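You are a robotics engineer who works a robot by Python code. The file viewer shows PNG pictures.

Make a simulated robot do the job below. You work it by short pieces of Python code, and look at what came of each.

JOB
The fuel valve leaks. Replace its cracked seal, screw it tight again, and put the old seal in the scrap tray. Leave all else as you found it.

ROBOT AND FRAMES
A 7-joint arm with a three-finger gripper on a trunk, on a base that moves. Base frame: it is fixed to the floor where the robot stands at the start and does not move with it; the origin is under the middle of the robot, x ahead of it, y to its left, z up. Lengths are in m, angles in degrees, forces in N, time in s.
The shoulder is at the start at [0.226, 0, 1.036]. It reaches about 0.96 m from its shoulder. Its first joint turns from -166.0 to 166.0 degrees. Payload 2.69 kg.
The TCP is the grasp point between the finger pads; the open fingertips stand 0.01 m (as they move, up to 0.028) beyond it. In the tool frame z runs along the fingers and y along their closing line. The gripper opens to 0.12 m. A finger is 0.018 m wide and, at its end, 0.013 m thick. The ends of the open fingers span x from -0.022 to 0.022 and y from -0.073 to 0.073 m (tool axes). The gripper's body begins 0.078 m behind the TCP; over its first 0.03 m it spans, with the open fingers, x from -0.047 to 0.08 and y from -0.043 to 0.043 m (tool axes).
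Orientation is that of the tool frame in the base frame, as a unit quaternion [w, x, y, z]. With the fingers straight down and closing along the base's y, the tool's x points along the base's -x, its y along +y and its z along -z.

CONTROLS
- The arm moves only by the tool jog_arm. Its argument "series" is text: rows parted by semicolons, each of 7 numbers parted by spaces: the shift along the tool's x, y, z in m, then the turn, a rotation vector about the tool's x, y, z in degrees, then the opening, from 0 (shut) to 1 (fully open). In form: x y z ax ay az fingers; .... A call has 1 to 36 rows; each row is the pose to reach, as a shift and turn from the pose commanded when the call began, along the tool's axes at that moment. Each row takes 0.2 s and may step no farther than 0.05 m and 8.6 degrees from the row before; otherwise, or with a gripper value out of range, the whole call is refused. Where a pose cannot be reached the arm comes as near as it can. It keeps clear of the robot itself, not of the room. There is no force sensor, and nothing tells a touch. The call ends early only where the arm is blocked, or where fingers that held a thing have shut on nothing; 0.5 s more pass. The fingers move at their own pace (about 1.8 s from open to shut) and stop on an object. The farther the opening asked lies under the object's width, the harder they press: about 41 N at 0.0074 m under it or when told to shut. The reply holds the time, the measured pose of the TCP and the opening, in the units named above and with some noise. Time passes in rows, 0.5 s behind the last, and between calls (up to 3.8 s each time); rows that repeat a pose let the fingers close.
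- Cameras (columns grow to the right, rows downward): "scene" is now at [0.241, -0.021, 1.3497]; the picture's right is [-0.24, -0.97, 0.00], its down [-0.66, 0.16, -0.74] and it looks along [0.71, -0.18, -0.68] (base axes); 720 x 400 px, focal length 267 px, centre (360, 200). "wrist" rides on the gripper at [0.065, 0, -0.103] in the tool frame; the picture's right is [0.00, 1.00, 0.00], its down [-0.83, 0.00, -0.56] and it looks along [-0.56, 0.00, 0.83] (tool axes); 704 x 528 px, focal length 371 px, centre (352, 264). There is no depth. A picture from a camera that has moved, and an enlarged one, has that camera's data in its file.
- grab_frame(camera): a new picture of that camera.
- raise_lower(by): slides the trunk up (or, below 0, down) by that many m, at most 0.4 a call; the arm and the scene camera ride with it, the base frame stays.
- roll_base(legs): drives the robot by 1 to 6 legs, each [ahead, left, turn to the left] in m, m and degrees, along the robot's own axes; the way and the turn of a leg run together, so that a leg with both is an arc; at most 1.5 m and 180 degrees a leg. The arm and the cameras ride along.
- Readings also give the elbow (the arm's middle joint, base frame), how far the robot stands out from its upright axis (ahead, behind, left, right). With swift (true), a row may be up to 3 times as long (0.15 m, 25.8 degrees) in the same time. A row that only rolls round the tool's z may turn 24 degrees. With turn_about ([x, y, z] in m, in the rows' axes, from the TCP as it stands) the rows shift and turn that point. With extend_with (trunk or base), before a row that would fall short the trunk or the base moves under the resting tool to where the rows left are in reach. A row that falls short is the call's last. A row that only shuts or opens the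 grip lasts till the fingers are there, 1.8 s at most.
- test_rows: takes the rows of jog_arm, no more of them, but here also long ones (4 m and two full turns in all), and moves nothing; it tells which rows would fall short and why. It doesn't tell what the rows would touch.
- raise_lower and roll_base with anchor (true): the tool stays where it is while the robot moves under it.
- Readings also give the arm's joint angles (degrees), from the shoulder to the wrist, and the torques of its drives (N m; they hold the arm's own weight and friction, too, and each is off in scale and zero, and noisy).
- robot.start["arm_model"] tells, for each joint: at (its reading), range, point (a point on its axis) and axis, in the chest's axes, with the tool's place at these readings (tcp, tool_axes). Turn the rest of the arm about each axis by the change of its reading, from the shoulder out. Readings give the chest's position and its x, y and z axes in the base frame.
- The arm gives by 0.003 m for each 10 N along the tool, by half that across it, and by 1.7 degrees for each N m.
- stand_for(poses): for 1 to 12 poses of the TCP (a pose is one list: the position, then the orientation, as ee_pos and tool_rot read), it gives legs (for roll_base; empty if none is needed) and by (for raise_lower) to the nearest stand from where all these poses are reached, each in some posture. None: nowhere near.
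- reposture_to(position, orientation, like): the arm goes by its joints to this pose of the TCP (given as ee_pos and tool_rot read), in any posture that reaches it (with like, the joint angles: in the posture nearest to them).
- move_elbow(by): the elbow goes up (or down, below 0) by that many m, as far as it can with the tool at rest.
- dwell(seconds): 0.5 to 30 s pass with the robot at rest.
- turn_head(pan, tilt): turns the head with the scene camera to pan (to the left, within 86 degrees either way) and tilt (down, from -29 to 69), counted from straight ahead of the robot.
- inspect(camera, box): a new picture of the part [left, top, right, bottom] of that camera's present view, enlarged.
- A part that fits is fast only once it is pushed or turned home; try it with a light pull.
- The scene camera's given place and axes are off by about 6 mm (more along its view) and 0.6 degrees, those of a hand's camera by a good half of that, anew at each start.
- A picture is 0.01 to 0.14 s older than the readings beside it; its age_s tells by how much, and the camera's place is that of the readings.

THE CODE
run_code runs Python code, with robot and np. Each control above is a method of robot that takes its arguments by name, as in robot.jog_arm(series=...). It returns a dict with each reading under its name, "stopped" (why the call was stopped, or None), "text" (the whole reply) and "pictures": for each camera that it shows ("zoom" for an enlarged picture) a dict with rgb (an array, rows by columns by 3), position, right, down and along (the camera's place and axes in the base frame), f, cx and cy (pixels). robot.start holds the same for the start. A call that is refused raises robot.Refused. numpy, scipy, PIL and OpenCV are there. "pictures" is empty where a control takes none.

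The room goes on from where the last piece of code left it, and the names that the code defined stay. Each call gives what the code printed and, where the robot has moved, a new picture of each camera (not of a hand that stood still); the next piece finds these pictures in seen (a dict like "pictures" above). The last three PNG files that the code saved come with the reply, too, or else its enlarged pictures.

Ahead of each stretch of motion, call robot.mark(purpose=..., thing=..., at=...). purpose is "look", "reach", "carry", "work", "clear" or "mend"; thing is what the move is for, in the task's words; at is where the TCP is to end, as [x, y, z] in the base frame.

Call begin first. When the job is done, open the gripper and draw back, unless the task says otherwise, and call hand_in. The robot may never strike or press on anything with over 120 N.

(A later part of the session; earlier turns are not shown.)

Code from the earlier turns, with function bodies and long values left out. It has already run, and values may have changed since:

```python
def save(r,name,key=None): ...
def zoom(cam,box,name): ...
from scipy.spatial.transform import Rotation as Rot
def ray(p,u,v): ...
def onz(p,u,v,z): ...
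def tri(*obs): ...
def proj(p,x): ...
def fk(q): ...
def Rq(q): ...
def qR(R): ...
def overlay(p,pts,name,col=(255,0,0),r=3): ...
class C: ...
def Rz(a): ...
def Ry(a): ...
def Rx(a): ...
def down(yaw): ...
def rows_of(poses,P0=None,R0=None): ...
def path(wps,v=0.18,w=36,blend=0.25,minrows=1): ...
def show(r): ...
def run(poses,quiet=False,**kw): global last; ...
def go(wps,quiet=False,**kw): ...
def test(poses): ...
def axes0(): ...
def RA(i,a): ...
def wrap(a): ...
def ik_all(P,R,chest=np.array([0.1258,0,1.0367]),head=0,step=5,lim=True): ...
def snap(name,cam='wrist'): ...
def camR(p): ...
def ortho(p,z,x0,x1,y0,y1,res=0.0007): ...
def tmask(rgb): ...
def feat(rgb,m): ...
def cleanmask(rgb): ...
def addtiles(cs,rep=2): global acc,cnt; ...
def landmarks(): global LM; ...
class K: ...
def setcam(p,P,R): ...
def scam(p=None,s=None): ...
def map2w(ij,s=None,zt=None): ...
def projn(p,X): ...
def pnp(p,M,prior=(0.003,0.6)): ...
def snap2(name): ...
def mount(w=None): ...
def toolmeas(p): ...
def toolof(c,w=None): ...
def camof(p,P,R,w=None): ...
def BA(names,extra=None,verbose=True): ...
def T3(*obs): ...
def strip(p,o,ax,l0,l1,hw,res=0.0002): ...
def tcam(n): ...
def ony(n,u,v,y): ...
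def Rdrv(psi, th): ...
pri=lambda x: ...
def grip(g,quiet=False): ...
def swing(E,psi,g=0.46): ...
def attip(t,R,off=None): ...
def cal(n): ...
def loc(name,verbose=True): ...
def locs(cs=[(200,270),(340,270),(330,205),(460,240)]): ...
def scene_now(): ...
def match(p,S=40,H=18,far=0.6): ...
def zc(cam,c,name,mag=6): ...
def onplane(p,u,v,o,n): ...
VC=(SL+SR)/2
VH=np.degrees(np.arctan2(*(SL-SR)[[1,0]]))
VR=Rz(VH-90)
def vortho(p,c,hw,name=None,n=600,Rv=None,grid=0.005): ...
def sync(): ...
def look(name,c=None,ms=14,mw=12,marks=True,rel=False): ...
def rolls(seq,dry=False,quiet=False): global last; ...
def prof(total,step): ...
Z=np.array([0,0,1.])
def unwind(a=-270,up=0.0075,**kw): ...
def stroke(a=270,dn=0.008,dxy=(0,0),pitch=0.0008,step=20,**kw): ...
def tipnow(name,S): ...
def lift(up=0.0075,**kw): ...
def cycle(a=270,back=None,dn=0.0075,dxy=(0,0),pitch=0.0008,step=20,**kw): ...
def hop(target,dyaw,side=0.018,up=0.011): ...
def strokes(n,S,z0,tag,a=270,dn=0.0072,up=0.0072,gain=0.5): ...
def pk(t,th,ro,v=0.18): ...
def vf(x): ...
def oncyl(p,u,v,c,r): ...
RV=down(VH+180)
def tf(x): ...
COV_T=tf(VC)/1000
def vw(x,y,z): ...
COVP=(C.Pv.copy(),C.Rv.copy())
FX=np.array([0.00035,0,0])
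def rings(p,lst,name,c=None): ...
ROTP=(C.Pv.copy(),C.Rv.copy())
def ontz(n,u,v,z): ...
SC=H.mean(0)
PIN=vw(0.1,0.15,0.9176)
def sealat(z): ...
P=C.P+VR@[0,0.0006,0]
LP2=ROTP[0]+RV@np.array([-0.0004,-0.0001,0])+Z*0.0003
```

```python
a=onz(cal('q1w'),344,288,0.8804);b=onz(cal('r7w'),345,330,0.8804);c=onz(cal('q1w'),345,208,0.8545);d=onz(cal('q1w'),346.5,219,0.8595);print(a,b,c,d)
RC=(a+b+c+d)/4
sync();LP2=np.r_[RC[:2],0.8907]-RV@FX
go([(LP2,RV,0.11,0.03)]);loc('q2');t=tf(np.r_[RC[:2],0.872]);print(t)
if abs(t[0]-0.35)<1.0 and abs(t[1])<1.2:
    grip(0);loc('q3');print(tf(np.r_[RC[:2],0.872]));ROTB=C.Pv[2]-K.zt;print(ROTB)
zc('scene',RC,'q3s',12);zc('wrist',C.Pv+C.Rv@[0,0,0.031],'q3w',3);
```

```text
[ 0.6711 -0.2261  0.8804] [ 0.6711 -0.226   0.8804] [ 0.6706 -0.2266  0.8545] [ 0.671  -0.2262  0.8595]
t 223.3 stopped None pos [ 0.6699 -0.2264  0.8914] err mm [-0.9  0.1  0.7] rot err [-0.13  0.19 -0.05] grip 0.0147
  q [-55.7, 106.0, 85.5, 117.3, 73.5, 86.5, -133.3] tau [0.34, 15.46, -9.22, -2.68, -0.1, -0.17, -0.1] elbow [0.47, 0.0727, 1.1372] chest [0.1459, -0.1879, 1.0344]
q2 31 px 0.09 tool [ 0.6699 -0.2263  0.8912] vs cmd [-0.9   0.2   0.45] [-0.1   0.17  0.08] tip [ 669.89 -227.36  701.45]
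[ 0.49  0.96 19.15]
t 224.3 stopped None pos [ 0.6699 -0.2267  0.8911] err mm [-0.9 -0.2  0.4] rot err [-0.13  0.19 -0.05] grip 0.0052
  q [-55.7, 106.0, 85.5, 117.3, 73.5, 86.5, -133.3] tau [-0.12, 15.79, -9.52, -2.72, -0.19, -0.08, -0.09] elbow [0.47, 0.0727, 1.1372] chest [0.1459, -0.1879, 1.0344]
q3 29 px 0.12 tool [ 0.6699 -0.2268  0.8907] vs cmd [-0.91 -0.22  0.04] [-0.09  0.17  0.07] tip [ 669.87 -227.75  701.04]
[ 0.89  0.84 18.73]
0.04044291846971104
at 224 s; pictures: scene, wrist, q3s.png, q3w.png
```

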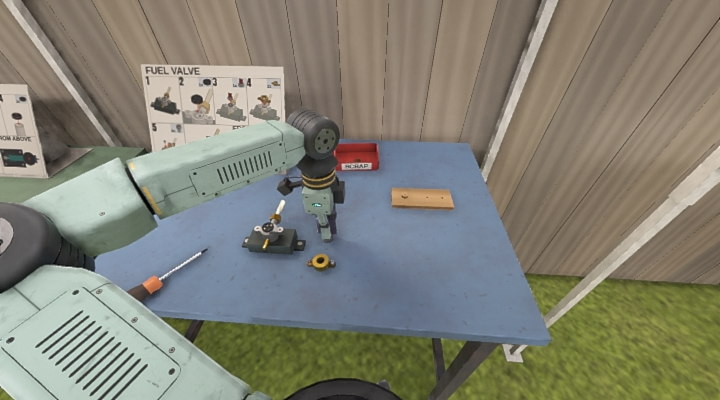

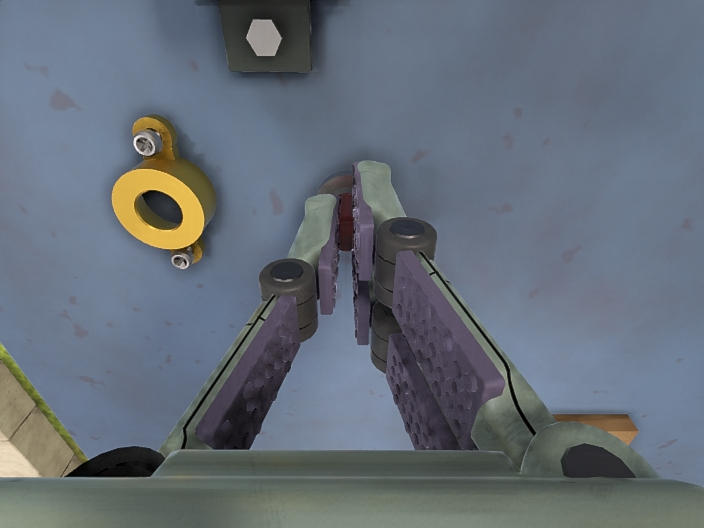

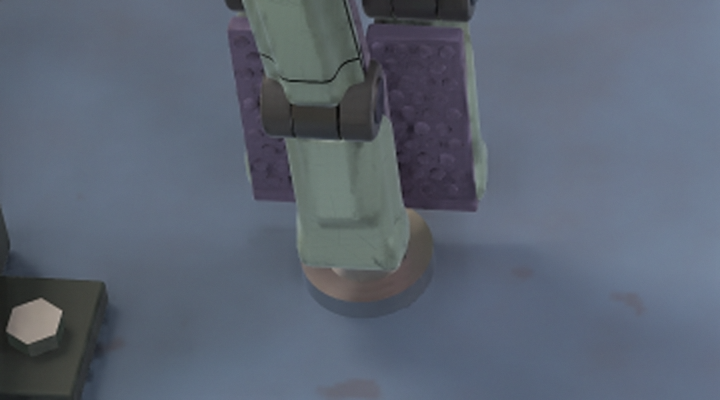

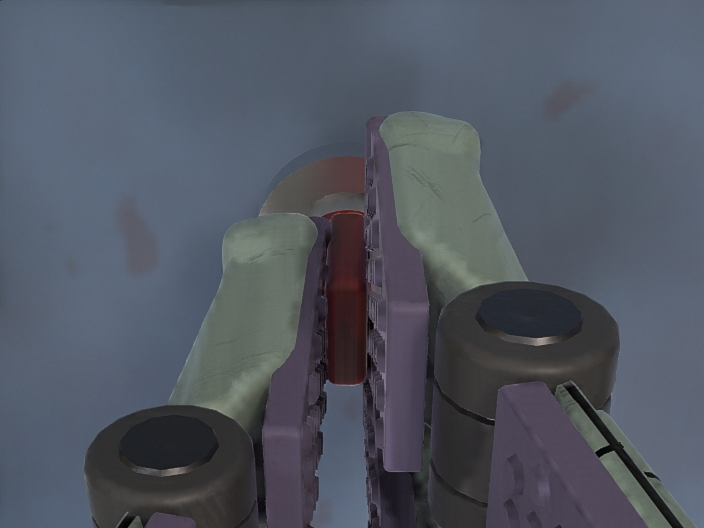

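```python
RO=np.array([0.0001,-0.00025,ROTB])
def rotat(z): return np.r_[PIN[:2],z]-RV@RO
sync()
robot.mark(purpose='carry',thing='valve rotor',at=list(rotat(0.9132)))
go([(C.P+Z*0.04,RV,None,0.08),(vw(14,-62,0.978),RV,None,0.12),(rotat(0.938),RV,None,0.1),(rotat(0.9215),RV,None,0.04)])
loc('q4');print('rotor',vf(C.Pv+C.Rv@RO));zc('scene',VC,'q4s',15);p=zc('wrist',VC+Z*0.008,'q4w',3)
x=C.Pv+C.Rv@RO;rings(cal('q4s'),[(13,x[2]*1000),(13,x[2]*1000+4.5)],'q4s.png',c=x)
```

```text
t 227.3 stopped None pos [ 0.6844 -0.0997  0.9622] err mm [0.5 3.4 0.3] rot err [-0.13  0.19 -0.05] grip 0.0052
  q [-69.2, 107.0, 77.5, 109.1, 69.5, 95.8, -114.3] tau [-0.17, 16.61, -9.38, -2.85, -0.18, -0.16, -0.09] elbow [0.3972, 0.1192, 1.1504] chest [0.1459, -0.1879, 1.0347]
q4 36 px 0.09 tool [ 0.6845 -0.1012  0.9618] vs cmd [ 0.6   1.88 -0.16] [-0.09  0.19  0.07] tip [ 684.37 -102.21  772.08]
rotor [ -0.    2.  921.3]
at 227 s; pictures: scene, wrist, q4w.png, q4s.png
```

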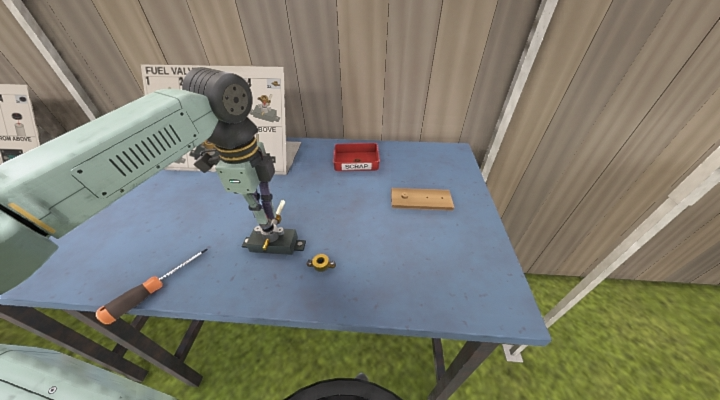

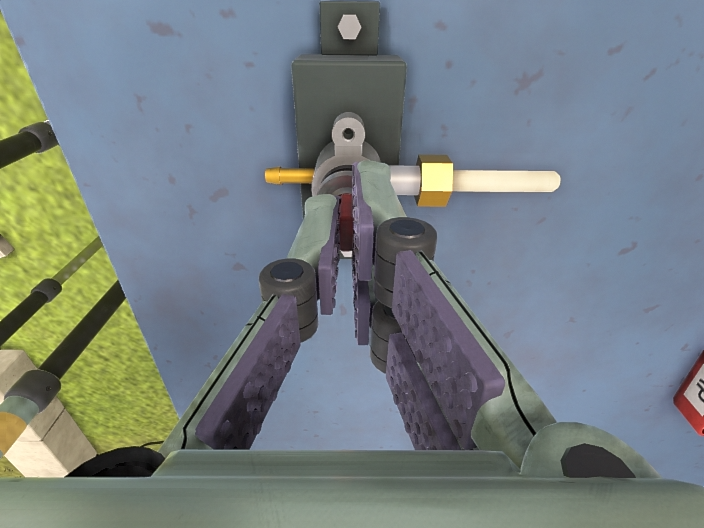

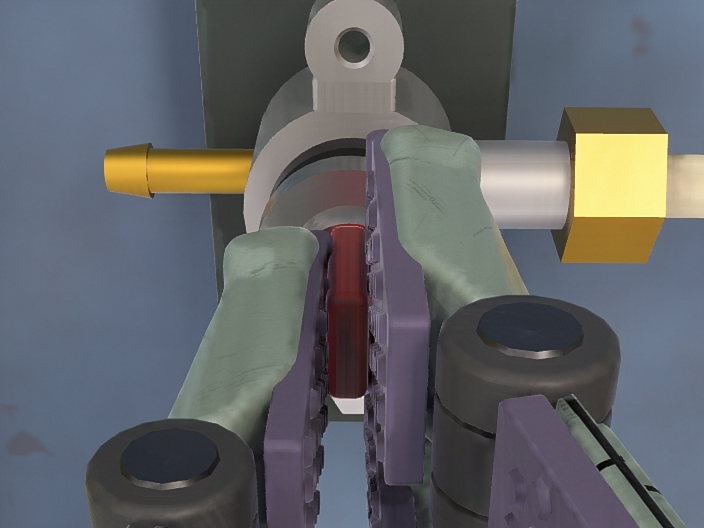

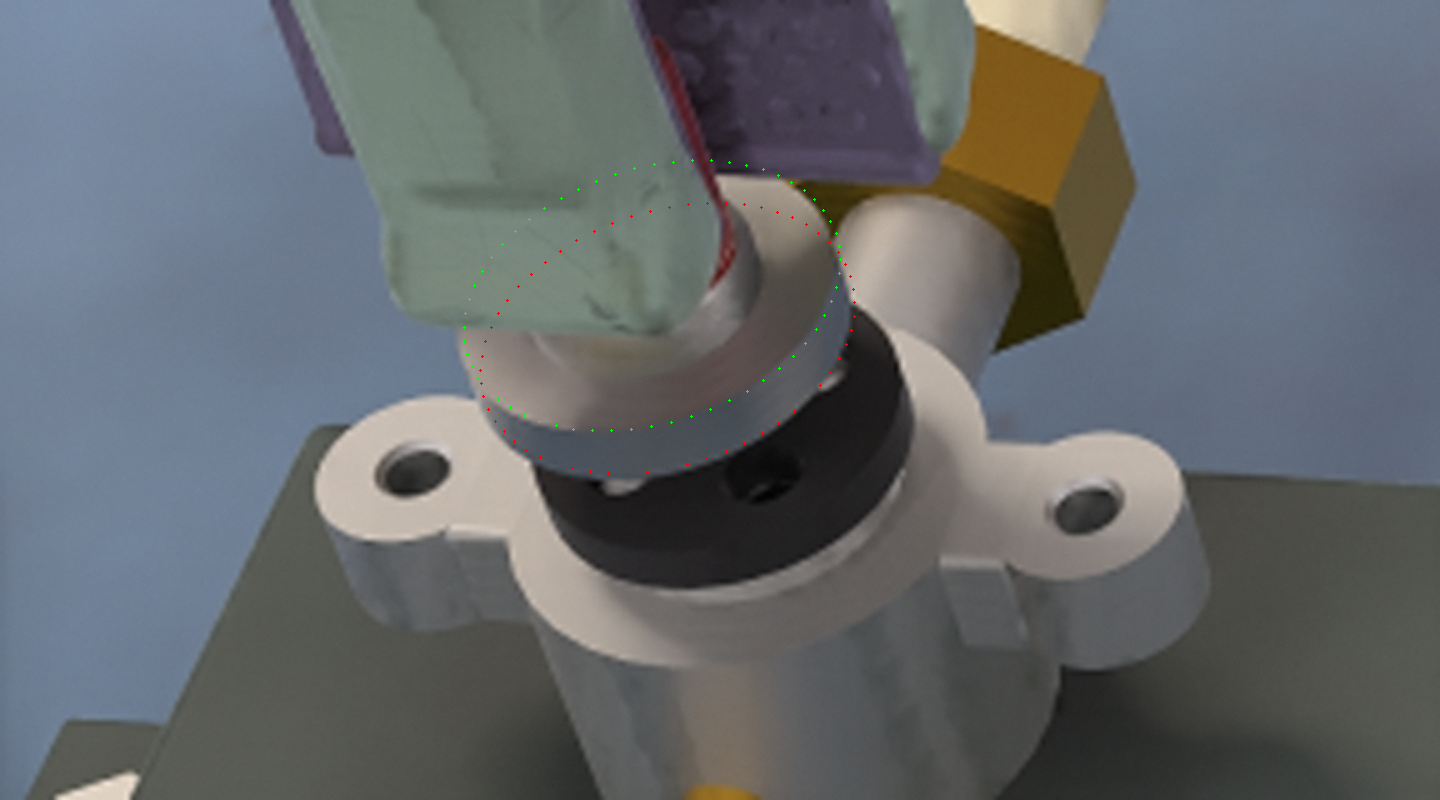

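```python
sync()
go([(rotat(0.9188),RV,None,0.01)]);loc('q5');t=vf(C.Pv+C.Rv@RO);print('rotor',t)
if np.hypot(t[0]-0.1,t[1]-0.15)<0.7:
    robot.mark(purpose='work',thing='valve rotor',at=list(rotat(0.9132)))
    go([(C.P+VR@[-(t[0]-0.1)/2000,-(t[1]-0.15)/2000,0.9115-t[2]/1000],None,None,0.008)]);loc('q6');print('rotor',vf(C.Pv+C.Rv@RO))
zc('scene',VC,'q6s',15);p=zc('wrist',VC+Z*0.008,'q6w',3)
```

```text
t 228.3 stopped None pos [ 0.6827 -0.1028  0.9601] err mm [-1.2  0.3  0.9] rot err [-0.21 -0.29 -0.05] grip 0.0052
  q [-69.4, 106.8, 77.5, 109.8, 69.9, 95.1, -114.8] tau [0.34, 17.25, -9.3, -2.99, -0.2, -0.05, -0.11] elbow [0.4008, 0.1165, 1.147] chest [0.1459, -0.1879, 1.0347]
q5 36 px 0.13 tool [ 0.6841 -0.1036  0.9594] vs cmd [ 0.24 -0.52  0.14] [-0.25 -0.35  0.08] tip [ 685.77 -105.14  769.7 ]
rotor [  0.8  -0.4 918.9]
at 228 s; pictures: scene, wrist, q6s.png, q6w.png
```

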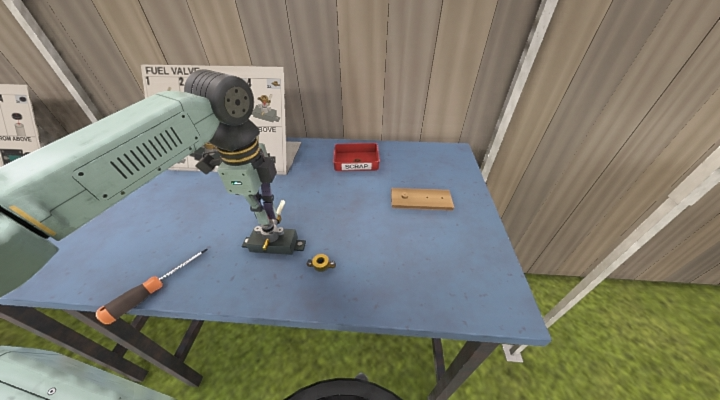

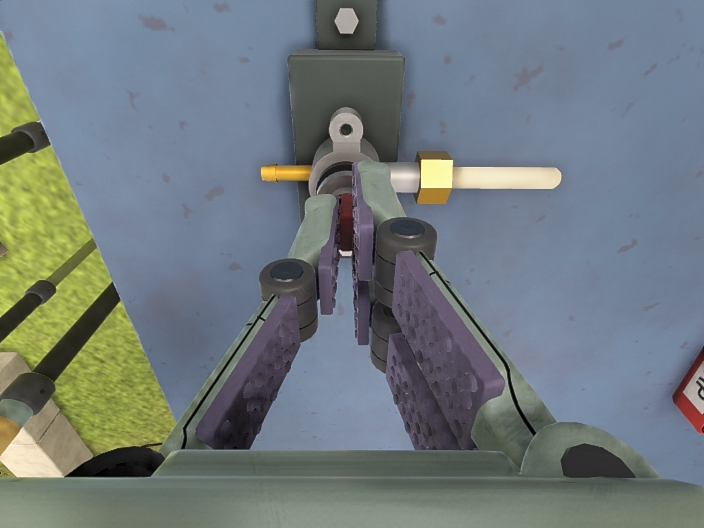

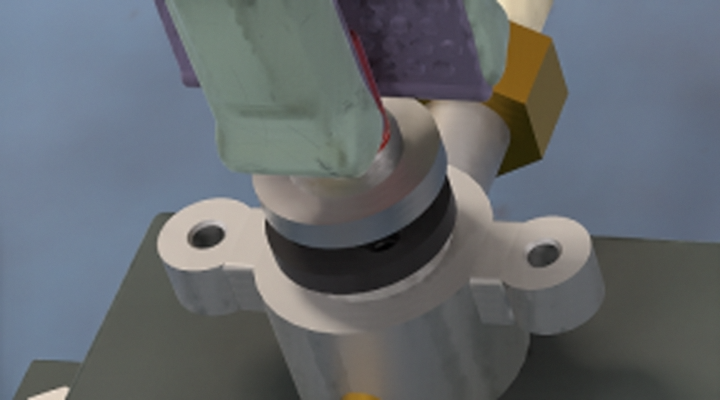

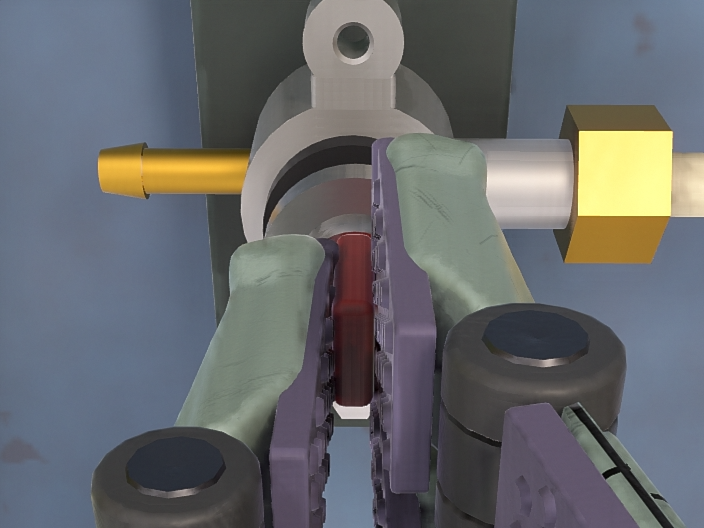

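```python
robot.mark(purpose='work',thing='valve rotor',at=list(rotat(0.9132)))
d=VR@[-0.0005,0.00035,0]
go([(C.P+d-Z*0.001,None,None,0.006),(C.P+d-Z*0.0074,None,None,0.008)]);loc('q6');print('rotor',vf(C.Pv+C.Rv@RO))
zc('scene',VC,'q6s',15);p=zc('wrist',VC+Z*0.008,'q6w',3)
```

```text
t 230.0 stopped None pos [ 0.6823 -0.1026  0.9539] err mm [-1.2  0.   2.1] rot err [-0.21 -0.29 -0.05] grip 0.0052
  q [-69.4, 106.5, 78.1, 110.1, 70.4, 94.7, -114.8] tau [-0.01, 15.82, -8.08, -3.16, -0.17, -0.1, -0.08] elbow [0.399, 0.1199, 1.1473] chest [0.1457, -0.1879, 1.0349]
q6 37 px 0.09 tool [ 0.6841 -0.1029  0.9538] vs cmd [ 0.57 -0.32  1.95] [-0.2  -0.29  0.09] tip [ 685.55 -104.27  764.1 ]
rotor [  0.5   0.3 913.3]
at 230 s; pictures: scene, wrist, q6s.png, q6w.png
```

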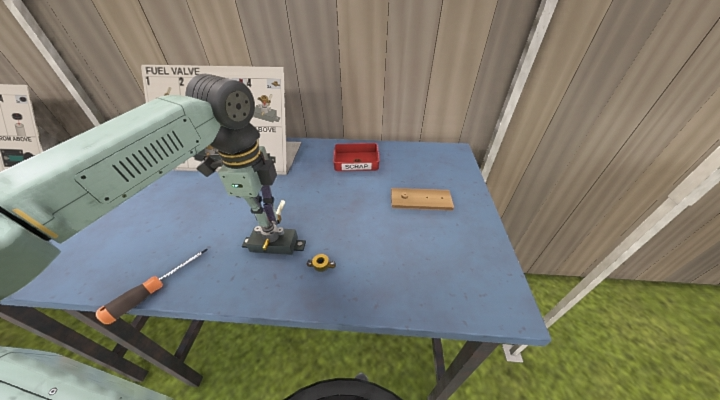

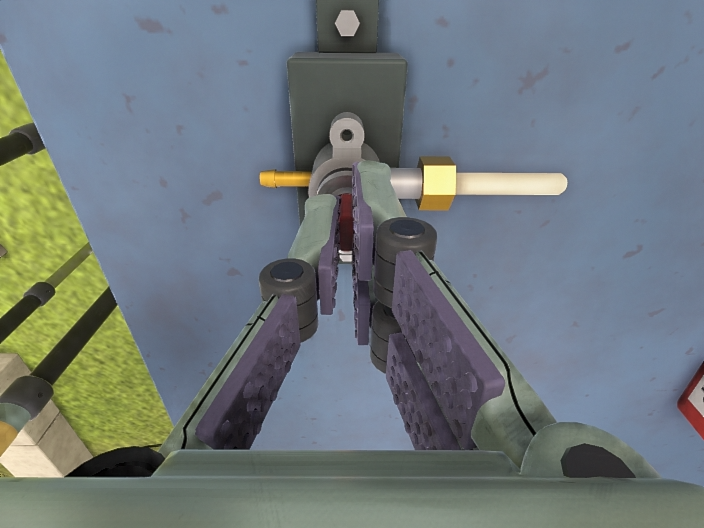

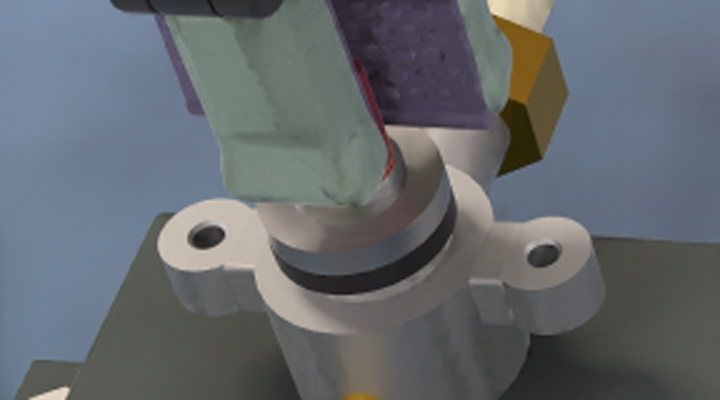

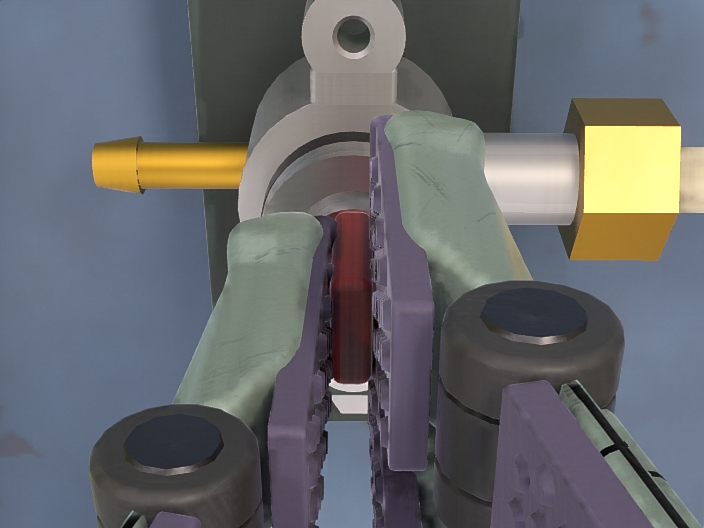

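```python
robot.mark(purpose='clear',thing='valve rotor',at=list(C.P+Z*0.03))
run([(C.P+Z*0.001,C.R,0.04),(C.P+Z*0.0015,C.R,0.1),(C.P+Z*0.0015,C.R,0.17)],quiet=True);loc('q7');zc('wrist',VC+Z*0.008,'q7w',3)
sync()
CC=COVP[0]+COVP[1]@np.array([0.0009,0,0.0218]);CP2=np.r_[CC[:2],0.8814]-RV@FX
robot.mark(purpose='reach',thing='valve cover',at=list(CP2))
go([(C.P+Z*0.028,RV,None,0.07),(vw(-18,-50,0.98),RV,0.28,0.12),(CP2+Z*0.055,RV,0.38,0.12),(CP2+Z*0.012,RV,0.38,0.06)])
loc('d1');print(tf(CC));zc('scene',CC,'d1s',10);zc('wrist',CC+Z*0.005,'d1w',2.5);
```

```text
q7 33 px 0.07 tool [ 0.6838 -0.1038  0.9527] vs cmd [ 0.27 -1.17 -0.68] [-0.19 -0.33 -0.38] tip [ 685.35 -105.1   762.97]
t 234.7 stopped None pos [ 0.6006 -0.2002  0.8933] err mm [-1.2  1.3 -0.1] rot err [-0.04  0.25  0.05] grip 0.0453
  q [-66.0, 106.7, 81.6, 130.1, 71.6, 85.7, -136.3] tau [-0.42, 13.67, -8.48, -2.71, -0.11, -0.17, -0.13] elbow [0.4194, 0.1121, 1.1464] chest [0.146, -0.1887, 1.0379]
d1 20 px 0.13 tool [ 0.6017 -0.2013  0.8932] vs cmd [-0.08  0.19 -0.15] [0.12 0.29 0.18] tip [ 601.21 -201.55  703.55]
[ 0.17  0.32 33.53]
at 235 s; pictures: scene, wrist, q7w.png, d1s.png, d1w.png
```

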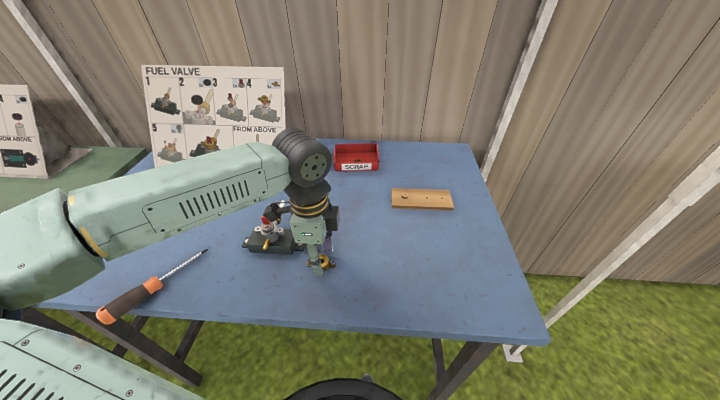

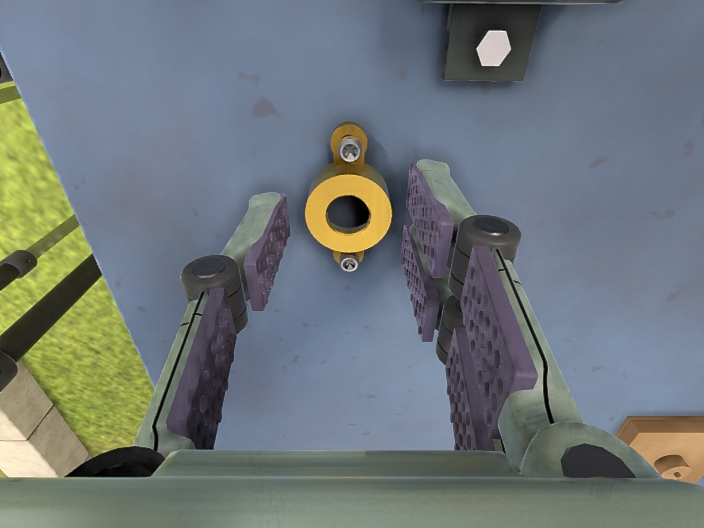

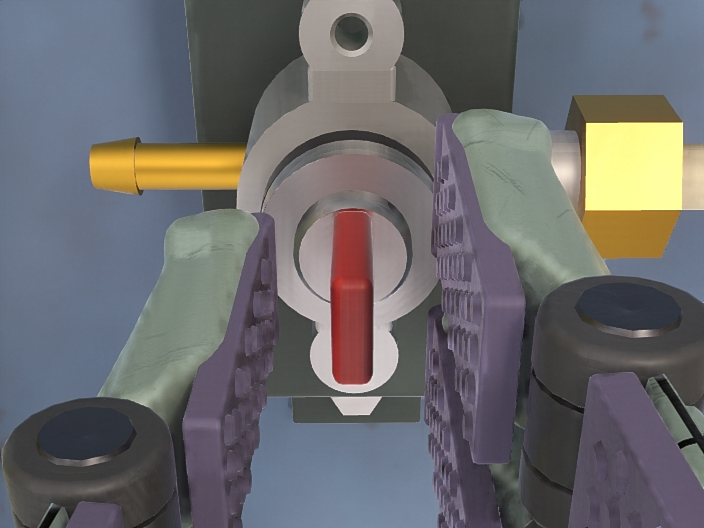

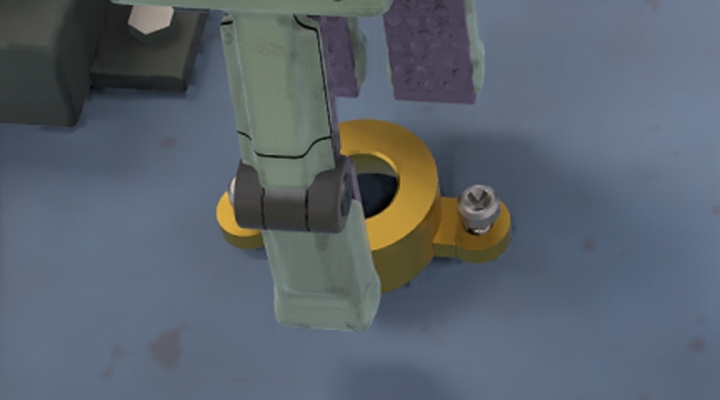

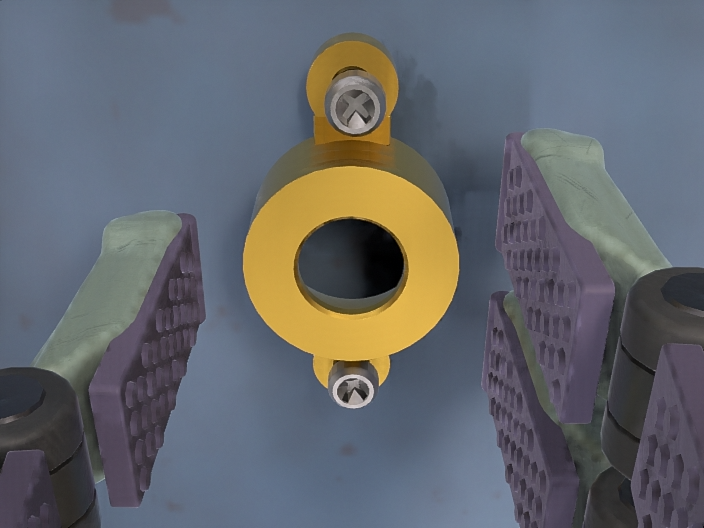

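```python
sync()
go([(CP2,RV,0.35,0.03)]);loc('d2');t=tf(CC);print(t)
if abs(t[0]-0.35)<1.1 and abs(t[1])<1.2:
    grip(0);loc('d3');print(tf(CC));COVB=C.Pv[2]-K.zt;print(COVB)
    sync()
    top=np.r_[PIN[:2],0.9437+0.005+COVB]-RV@FX
    robot.mark(purpose='carry',thing='valve cover',at=[PIN[0],PIN[1],0.9053+COVB])
    go([(C.P+Z*0.008,RV,None,0.015),(C.P+Z*0.07,RV,None,0.08),(top+VR@[-0.012,-0.035,0.012],RV,None,0.1),(top+Z*0.009,RV,None,0.07),(top,RV,None,0.03)]);loc('d4')
zc('scene',VC+Z*0.025,'d4s',9);zc('wrist',C.Pv+C.Rv@COV_T+Z*0.008,'d4w',2.5);
```

```text
t 235.7 stopped None pos [ 0.6019 -0.1998  0.8818] err mm [0.1 1.7 0.4] rot err [ 0.04 -0.25  0.05] grip 0.0424
  q [-65.9, 105.4, 82.7, 130.7, 73.7, 85.2, -136.9] tau [0.03, 14.72, -7.96, -3.05, -0.13, -0.16, -0.16] elbow [0.4217, 0.1106, 1.1363] chest [0.1459, -0.1887, 1.0375]
d2 16 px 0.11 tool [ 0.6024 -0.2013  0.8821] vs cmd [0.6 0.2 0.7] [-0.06 -0.13  0.18] tip [ 603.31 -202.14  692.4 ]
[-0.03 -0.56 22.38]
t 236.7 stopped None pos [ 0.6021 -0.1998  0.8817] err mm [0.3 1.7 0.3] rot err [ 0.07 -0.09  0.21] grip 0.0332
  q [-65.9, 105.4, 82.8, 130.7, 73.7, 85.2, -136.9] tau [-0.16, 13.88, -8.34, -2.68, -0.14, -0.07, -0.08] elbow [0.4173, 0.1106, 1.1395] chest [0.146, -0.1887, 1.0375]
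d3 16 px 0.11 tool [ 0.6025 -0.2012  0.882 ] vs cmd [0.77 0.21 0.6 ] [-0.02 -0.13  0.22] tip [ 603.48 -202.01  692.3 ]
[-0.1  -0.72 22.28]
0.031709470336069745
t 240.8 stopped None pos [ 0.6825 -0.1039  0.9789] err mm [-1.1 -0.6 -1.5] rot err [-0.03 -0.16 -0.37] grip 0.0332
  q [-69.0, 107.8, 75.4, 108.5, 68.4, 97.4, -114.4] tau [-0.47, 16.08, -9.18, -3.22, -0.09, -0.17, -0.1] elbow [0.4016, 0.1178, 1.1537] chest [0.146, -0.1887, 1.0375]
d4 46 px 0.09 tool [ 0.6828 -0.1048  0.9803] vs cmd [-0.79 -1.53 -0.1 ] [ 0.   -0.17 -0.3 ] tip [ 683.82 -105.48  790.61]
at 241 s; pictures: scene, wrist, d4s.png, d4w.png
```

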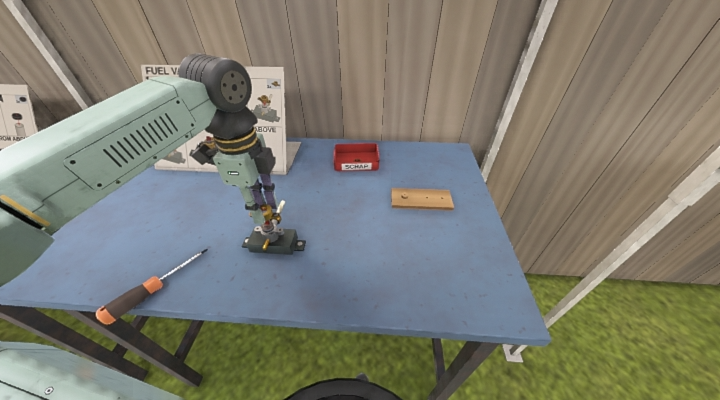

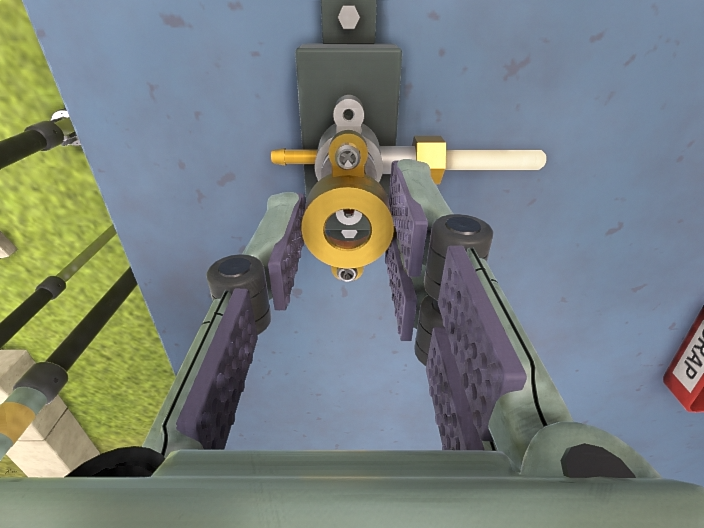

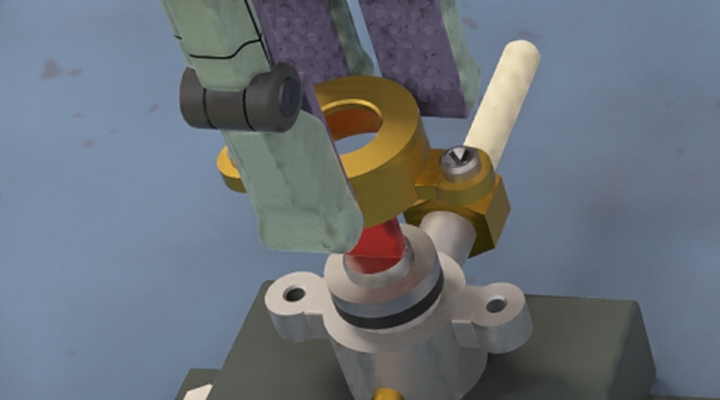

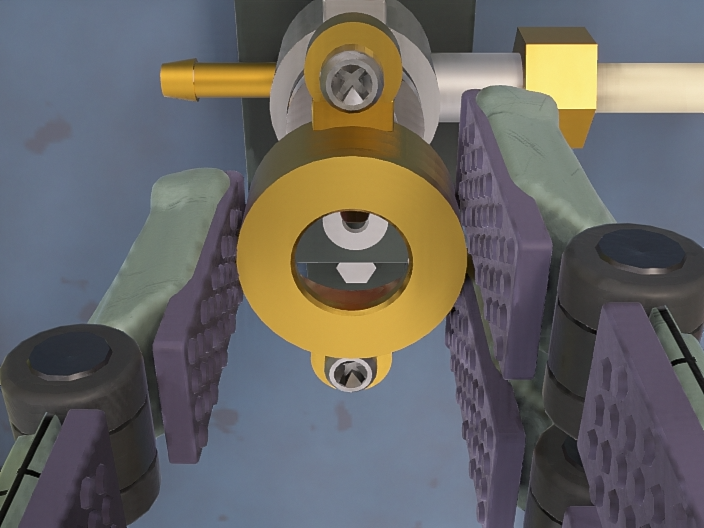

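```python
def covpose(n,zb,outer,near,far):
    l,r_,t,b=outer;zt=zb-0.0167
    c=(ontz(n,(l+r_)/2,t,zt)+ontz(n,(l+r_)/2,b,zt))/2
    a=ontz(n,*near,zb-0.0052);f=ontz(n,*far,zb-0.0052)
    return c,np.degrees(np.arctan2((a-f)[1],(a-f)[0]))
c0,a0=covpose('c3w',0.0311,(236,467,151,353),(351.5,65),(354,348));c1,a1=covpose('d4w',COVB,(237,467,156,357.5),(354,70),(351,352))
P3,R3=toolof(cal('c3'));print(c0*1000,a0,vf(P3+R3@c0),c1*1000,a1)
HOME=P3+R3@c0
RC2=down(VH+180-0.26+(a1-a0));CO=np.r_[c1[:2],COVB]
AXIS=vw(0.25,0.2,0)
def covat(z,c=None): return np.r_[(AXIS if c is None else c)[:2],z]-RC2@CO
def covnow(n):
    loc(n);t=vf(C.Pv+C.Rv@CO);print('cover',t,'yaw',Rot.from_matrix(C.Rv@RC2.T).as_rotvec(degrees=True).round(2));return t
sync()
go([(covat(0.945),RC2,None,0.015),(covat(0.9345),RC2,None,0.025)]);t=covnow('d5')
zc('scene',VC+Z*0.015,'d5s',10);zc('wrist',C.Pv+C.Rv@COV_T+Z*0.008,'d5w',2.5);
```

```text
[ 1.2927 -0.1465 14.4   ] -0.3681205703111236 [ -0.1   0.5 922. ] [ 0.1594 -0.0221 15.0095] 0.6408387770860569
t 242.3 stopped None pos [ 0.6843 -0.1022  0.9651] err mm [ 0.5  0.9 -1.1] rot err [-0.12 -0.23  0.03] grip 0.0332
  q [-69.1, 107.0, 76.9, 109.2, 69.7, 96.1, -115.4] tau [-0.32, 16.45, -9.23, -3.08, -0.1, -0.2, -0.09] elbow [0.397, 0.118, 1.1494] chest [0.146, -0.1887, 1.0375]
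d5 43 px 0.08 tool [ 0.6845 -0.1026  0.9657] vs cmd [ 0.74  0.44 -0.48] [ 0.   -0.16  0.09] tip [ 685.58 -103.31  776.03]
cover [  0.9   0.9 934. ] yaw [ 0.   -0.16  0.09]
at 242 s; pictures: scene, wrist, d5s.png, d5w.png
```

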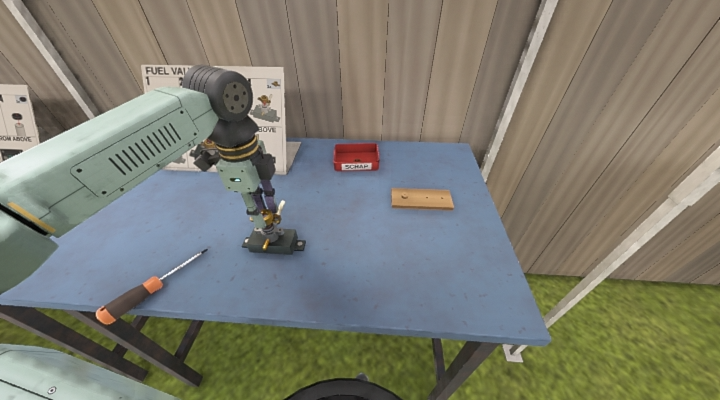

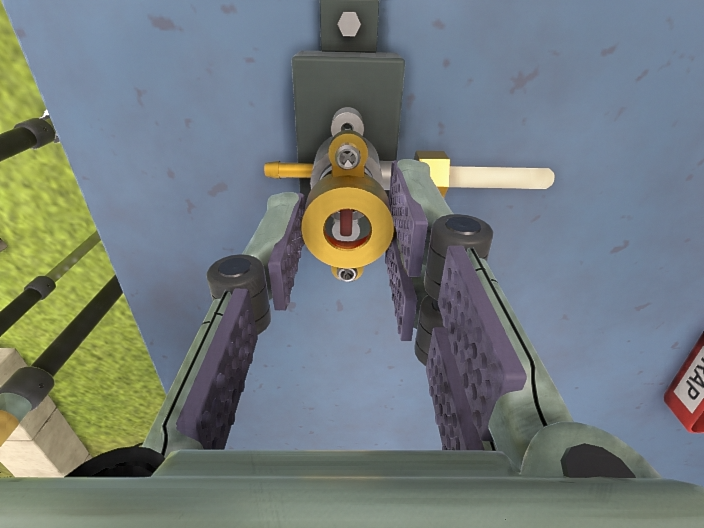

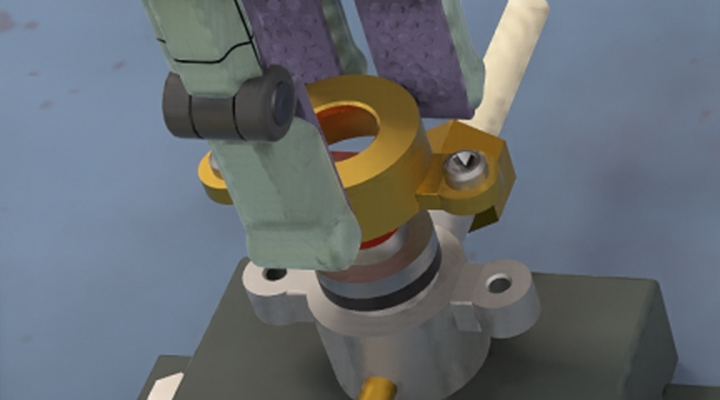

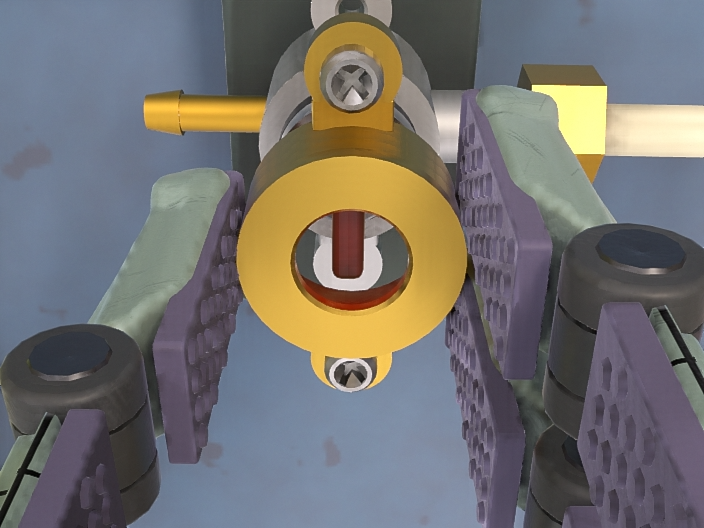

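```python
d=VR@[-0.0007,-0.00035,0]
go([(C.P+d-Z*0.0015,None,None,0.008),(C.P+d-Z*0.0145,None,None,0.015)]);t=covnow('d6')
zc('scene',VC+Z*0.005,'d6s',12);zc('wrist',C.Pv+C.Rv@COV_T+Z*0.008,'d6w',2.5);
```

```text
t 244.0 stopped None pos [ 0.682  -0.1015  0.953 ] err mm [-1.   1.7  1.3] rot err [-0.12 -0.23  0.03] grip 0.0332
  q [-69.4, 106.1, 78.1, 110.2, 70.8, 95.0, -115.6] tau [-0.03, 16.12, -9.46, -2.72, -0.12, -0.18, -0.13] elbow [0.3997, 0.1223, 1.142] chest [0.146, -0.1887, 1.0375]
d6 38 px 0.09 tool [ 0.684  -0.1016  0.9523] vs cmd [0.99 1.54 0.64] [-0.01 -0.19  0.09] tip [ 685.15 -102.35  762.65]
cover [  0.1   1.7 920.6] yaw [-0.01 -0.19  0.09]
at 244 s; pictures: scene, wrist, d6s.png, d6w.png
```

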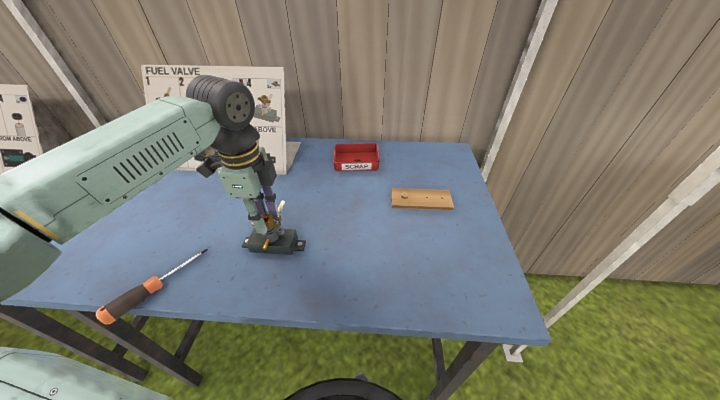

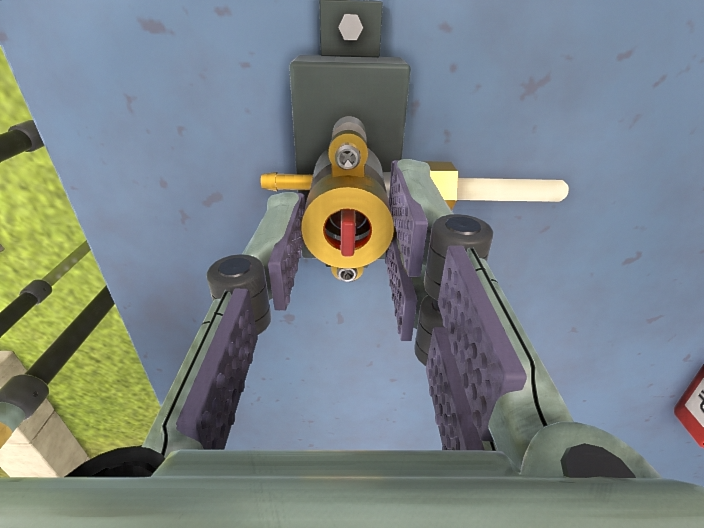

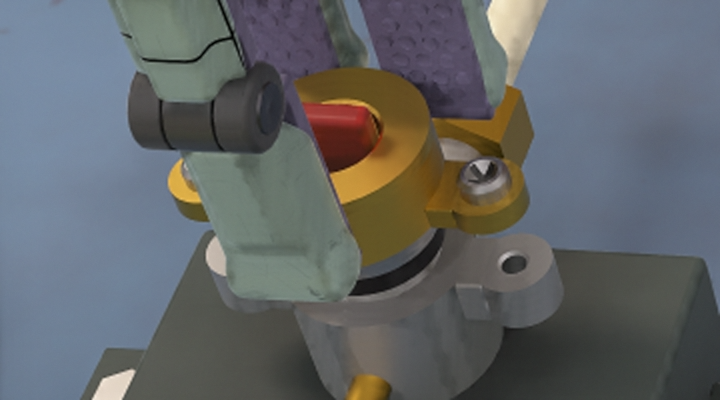

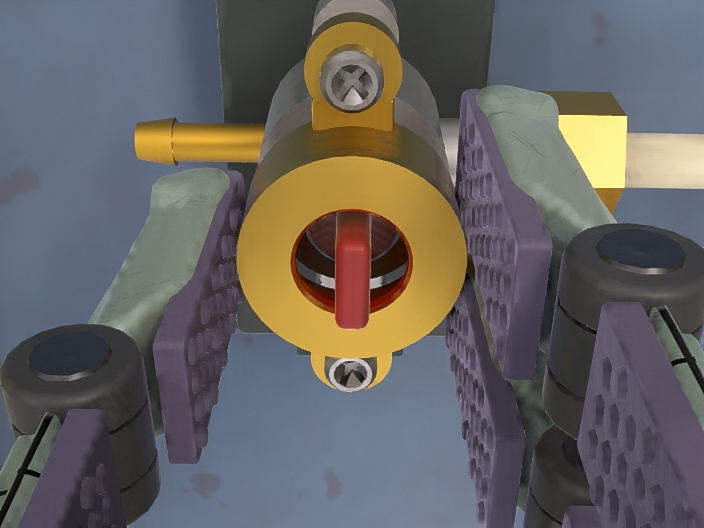

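```python
d=VR@[0,-0.0012,0]
go([(C.P+d-Z*0.0017,None,None,0.006)]);t=covnow('d7')
if np.hypot(t[0]-0.1,t[1]-0.5)<0.65:
    robot.mark(purpose='work',thing='valve cover',at=list(covat(0.9053)))
    go([(C.P+VR@[-(t[0]-0.1)/2000,-(t[1]-0.5)/2000,0.9108-t[2]/1000],None,None,0.01)]);t=covnow('d8')
zc('scene',VC+Z*0.0,'d8s',12);zc('wrist',C.Pv+C.Rv@COV_T+Z*0.008,'d8w',2.5);
```

```text
t 244.9 stopped None pos [ 0.6826 -0.1016  0.9504] err mm [-0.   2.7  0.4] rot err [-0.12 -0.23  0.03] grip 0.0332
  q [-69.3, 106.0, 78.2, 110.4, 70.9, 94.8, -115.9] tau [-0.25, 16.38, -9.8, -3.12, -0.22, -0.1, -0.09] elbow [0.4007, 0.1193, 1.142] chest [0.146, -0.1887, 1.0375]
d7 38 px 0.11 tool [ 0.6835 -0.103   0.9509] vs cmd [0.89 1.29 0.84] [ 0.   -0.18  0.09] tip [ 684.66 -103.72  761.15]
cover [  0.1   0.2 919.1] yaw [ 0.   -0.18  0.09]
t 246.5 stopped None pos [ 0.6826 -0.1014  0.9422] err mm [-0.1  2.8  0.5] rot err [-0.12 -0.23  0.03] grip 0.0332
  q [-69.4, 105.5, 79.1, 111.0, 71.7, 94.1, -116.1] tau [-0.32, 16.41, -9.53, -2.59, -0.1, -0.2, -0.09] elbow [0.3976, 0.1224, 1.1375] chest [0.146, -0.1887, 1.0375]
d8 35 px 0.09 tool [ 0.6832 -0.1031  0.9418] vs cmd [0.5  1.08 0.13] [-0.03 -0.18  0.1 ] tip [ 684.29 -103.89  752.15]
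cover [ -0.2  -0.  910.1] yaw [-0.03 -0.18  0.1 ]
at 247 s; pictures: scene, wrist, d8s.png, d8w.png
```

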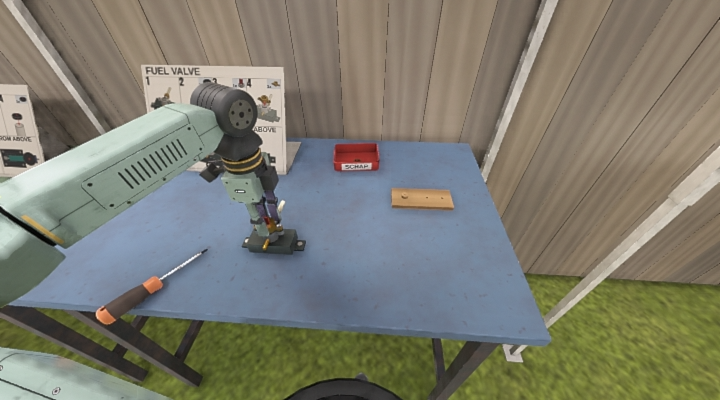

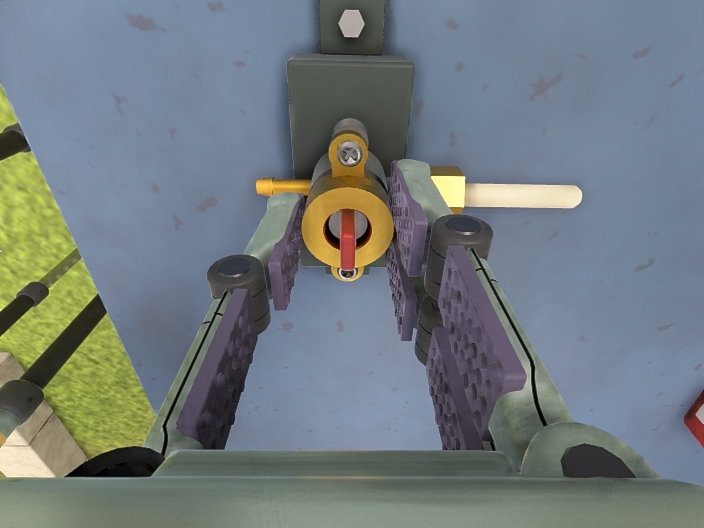

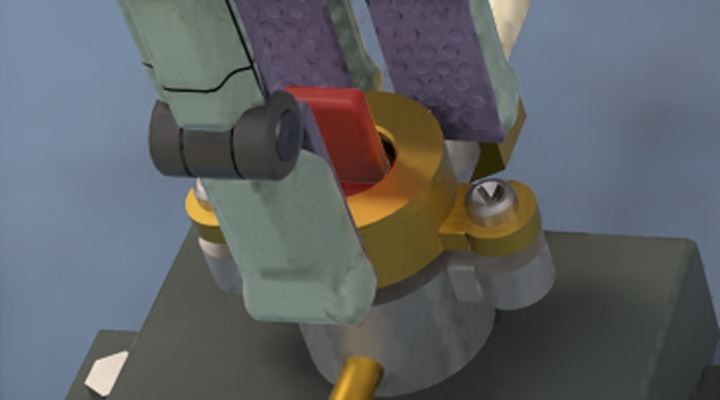

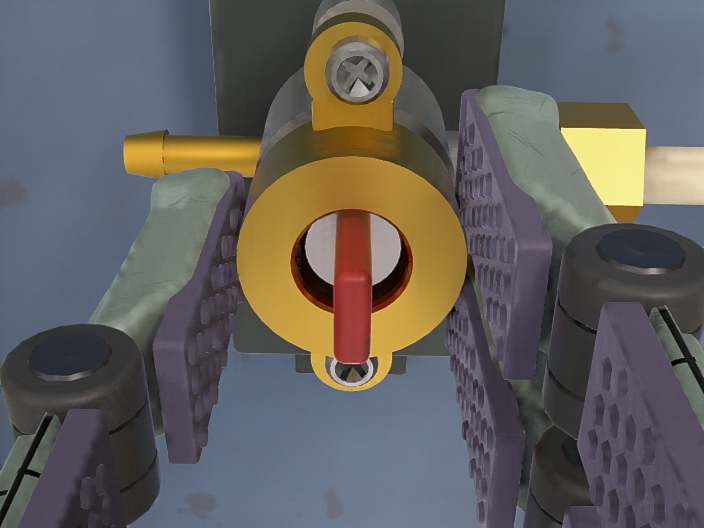

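```python
d=VR@[0.00015,0.0004,0]
go([(C.P+d-Z*0.001,None,None,0.006),(C.P+d-Z*0.0072,None,None,0.007)]);t=covnow('d9')
zc('scene',VC+Z*0.0,'d9s',12);zc('wrist',C.Pv+C.Rv@COV_T+Z*0.008,'d9w',2.5);
```

```text
t 248.2 stopped None pos [ 0.6815 -0.1019  0.9374] err mm [-1.5  2.   2.9] rot err [-0.12 -0.23  0.03] grip 0.0332
  q [-69.4, 105.2, 79.6, 111.2, 72.2, 93.7, -116.1] tau [0.47, 15.88, -7.65, -2.36, -0.32, -0.06, -0.05] elbow [0.399, 0.1217, 1.1334] chest [0.1457, -0.1887, 1.0377]
d9 33 px 0.08 tool [ 0.6835 -0.1029  0.9371] vs cmd [0.54 0.96 2.6 ] [-0.03 -0.19  0.11] tip [ 684.66 -103.67  747.41]
cover [  0.    0.3 905.4] yaw [-0.03 -0.19  0.11]
at 248 s; pictures: scene, wrist, d9s.png, d9w.png
```

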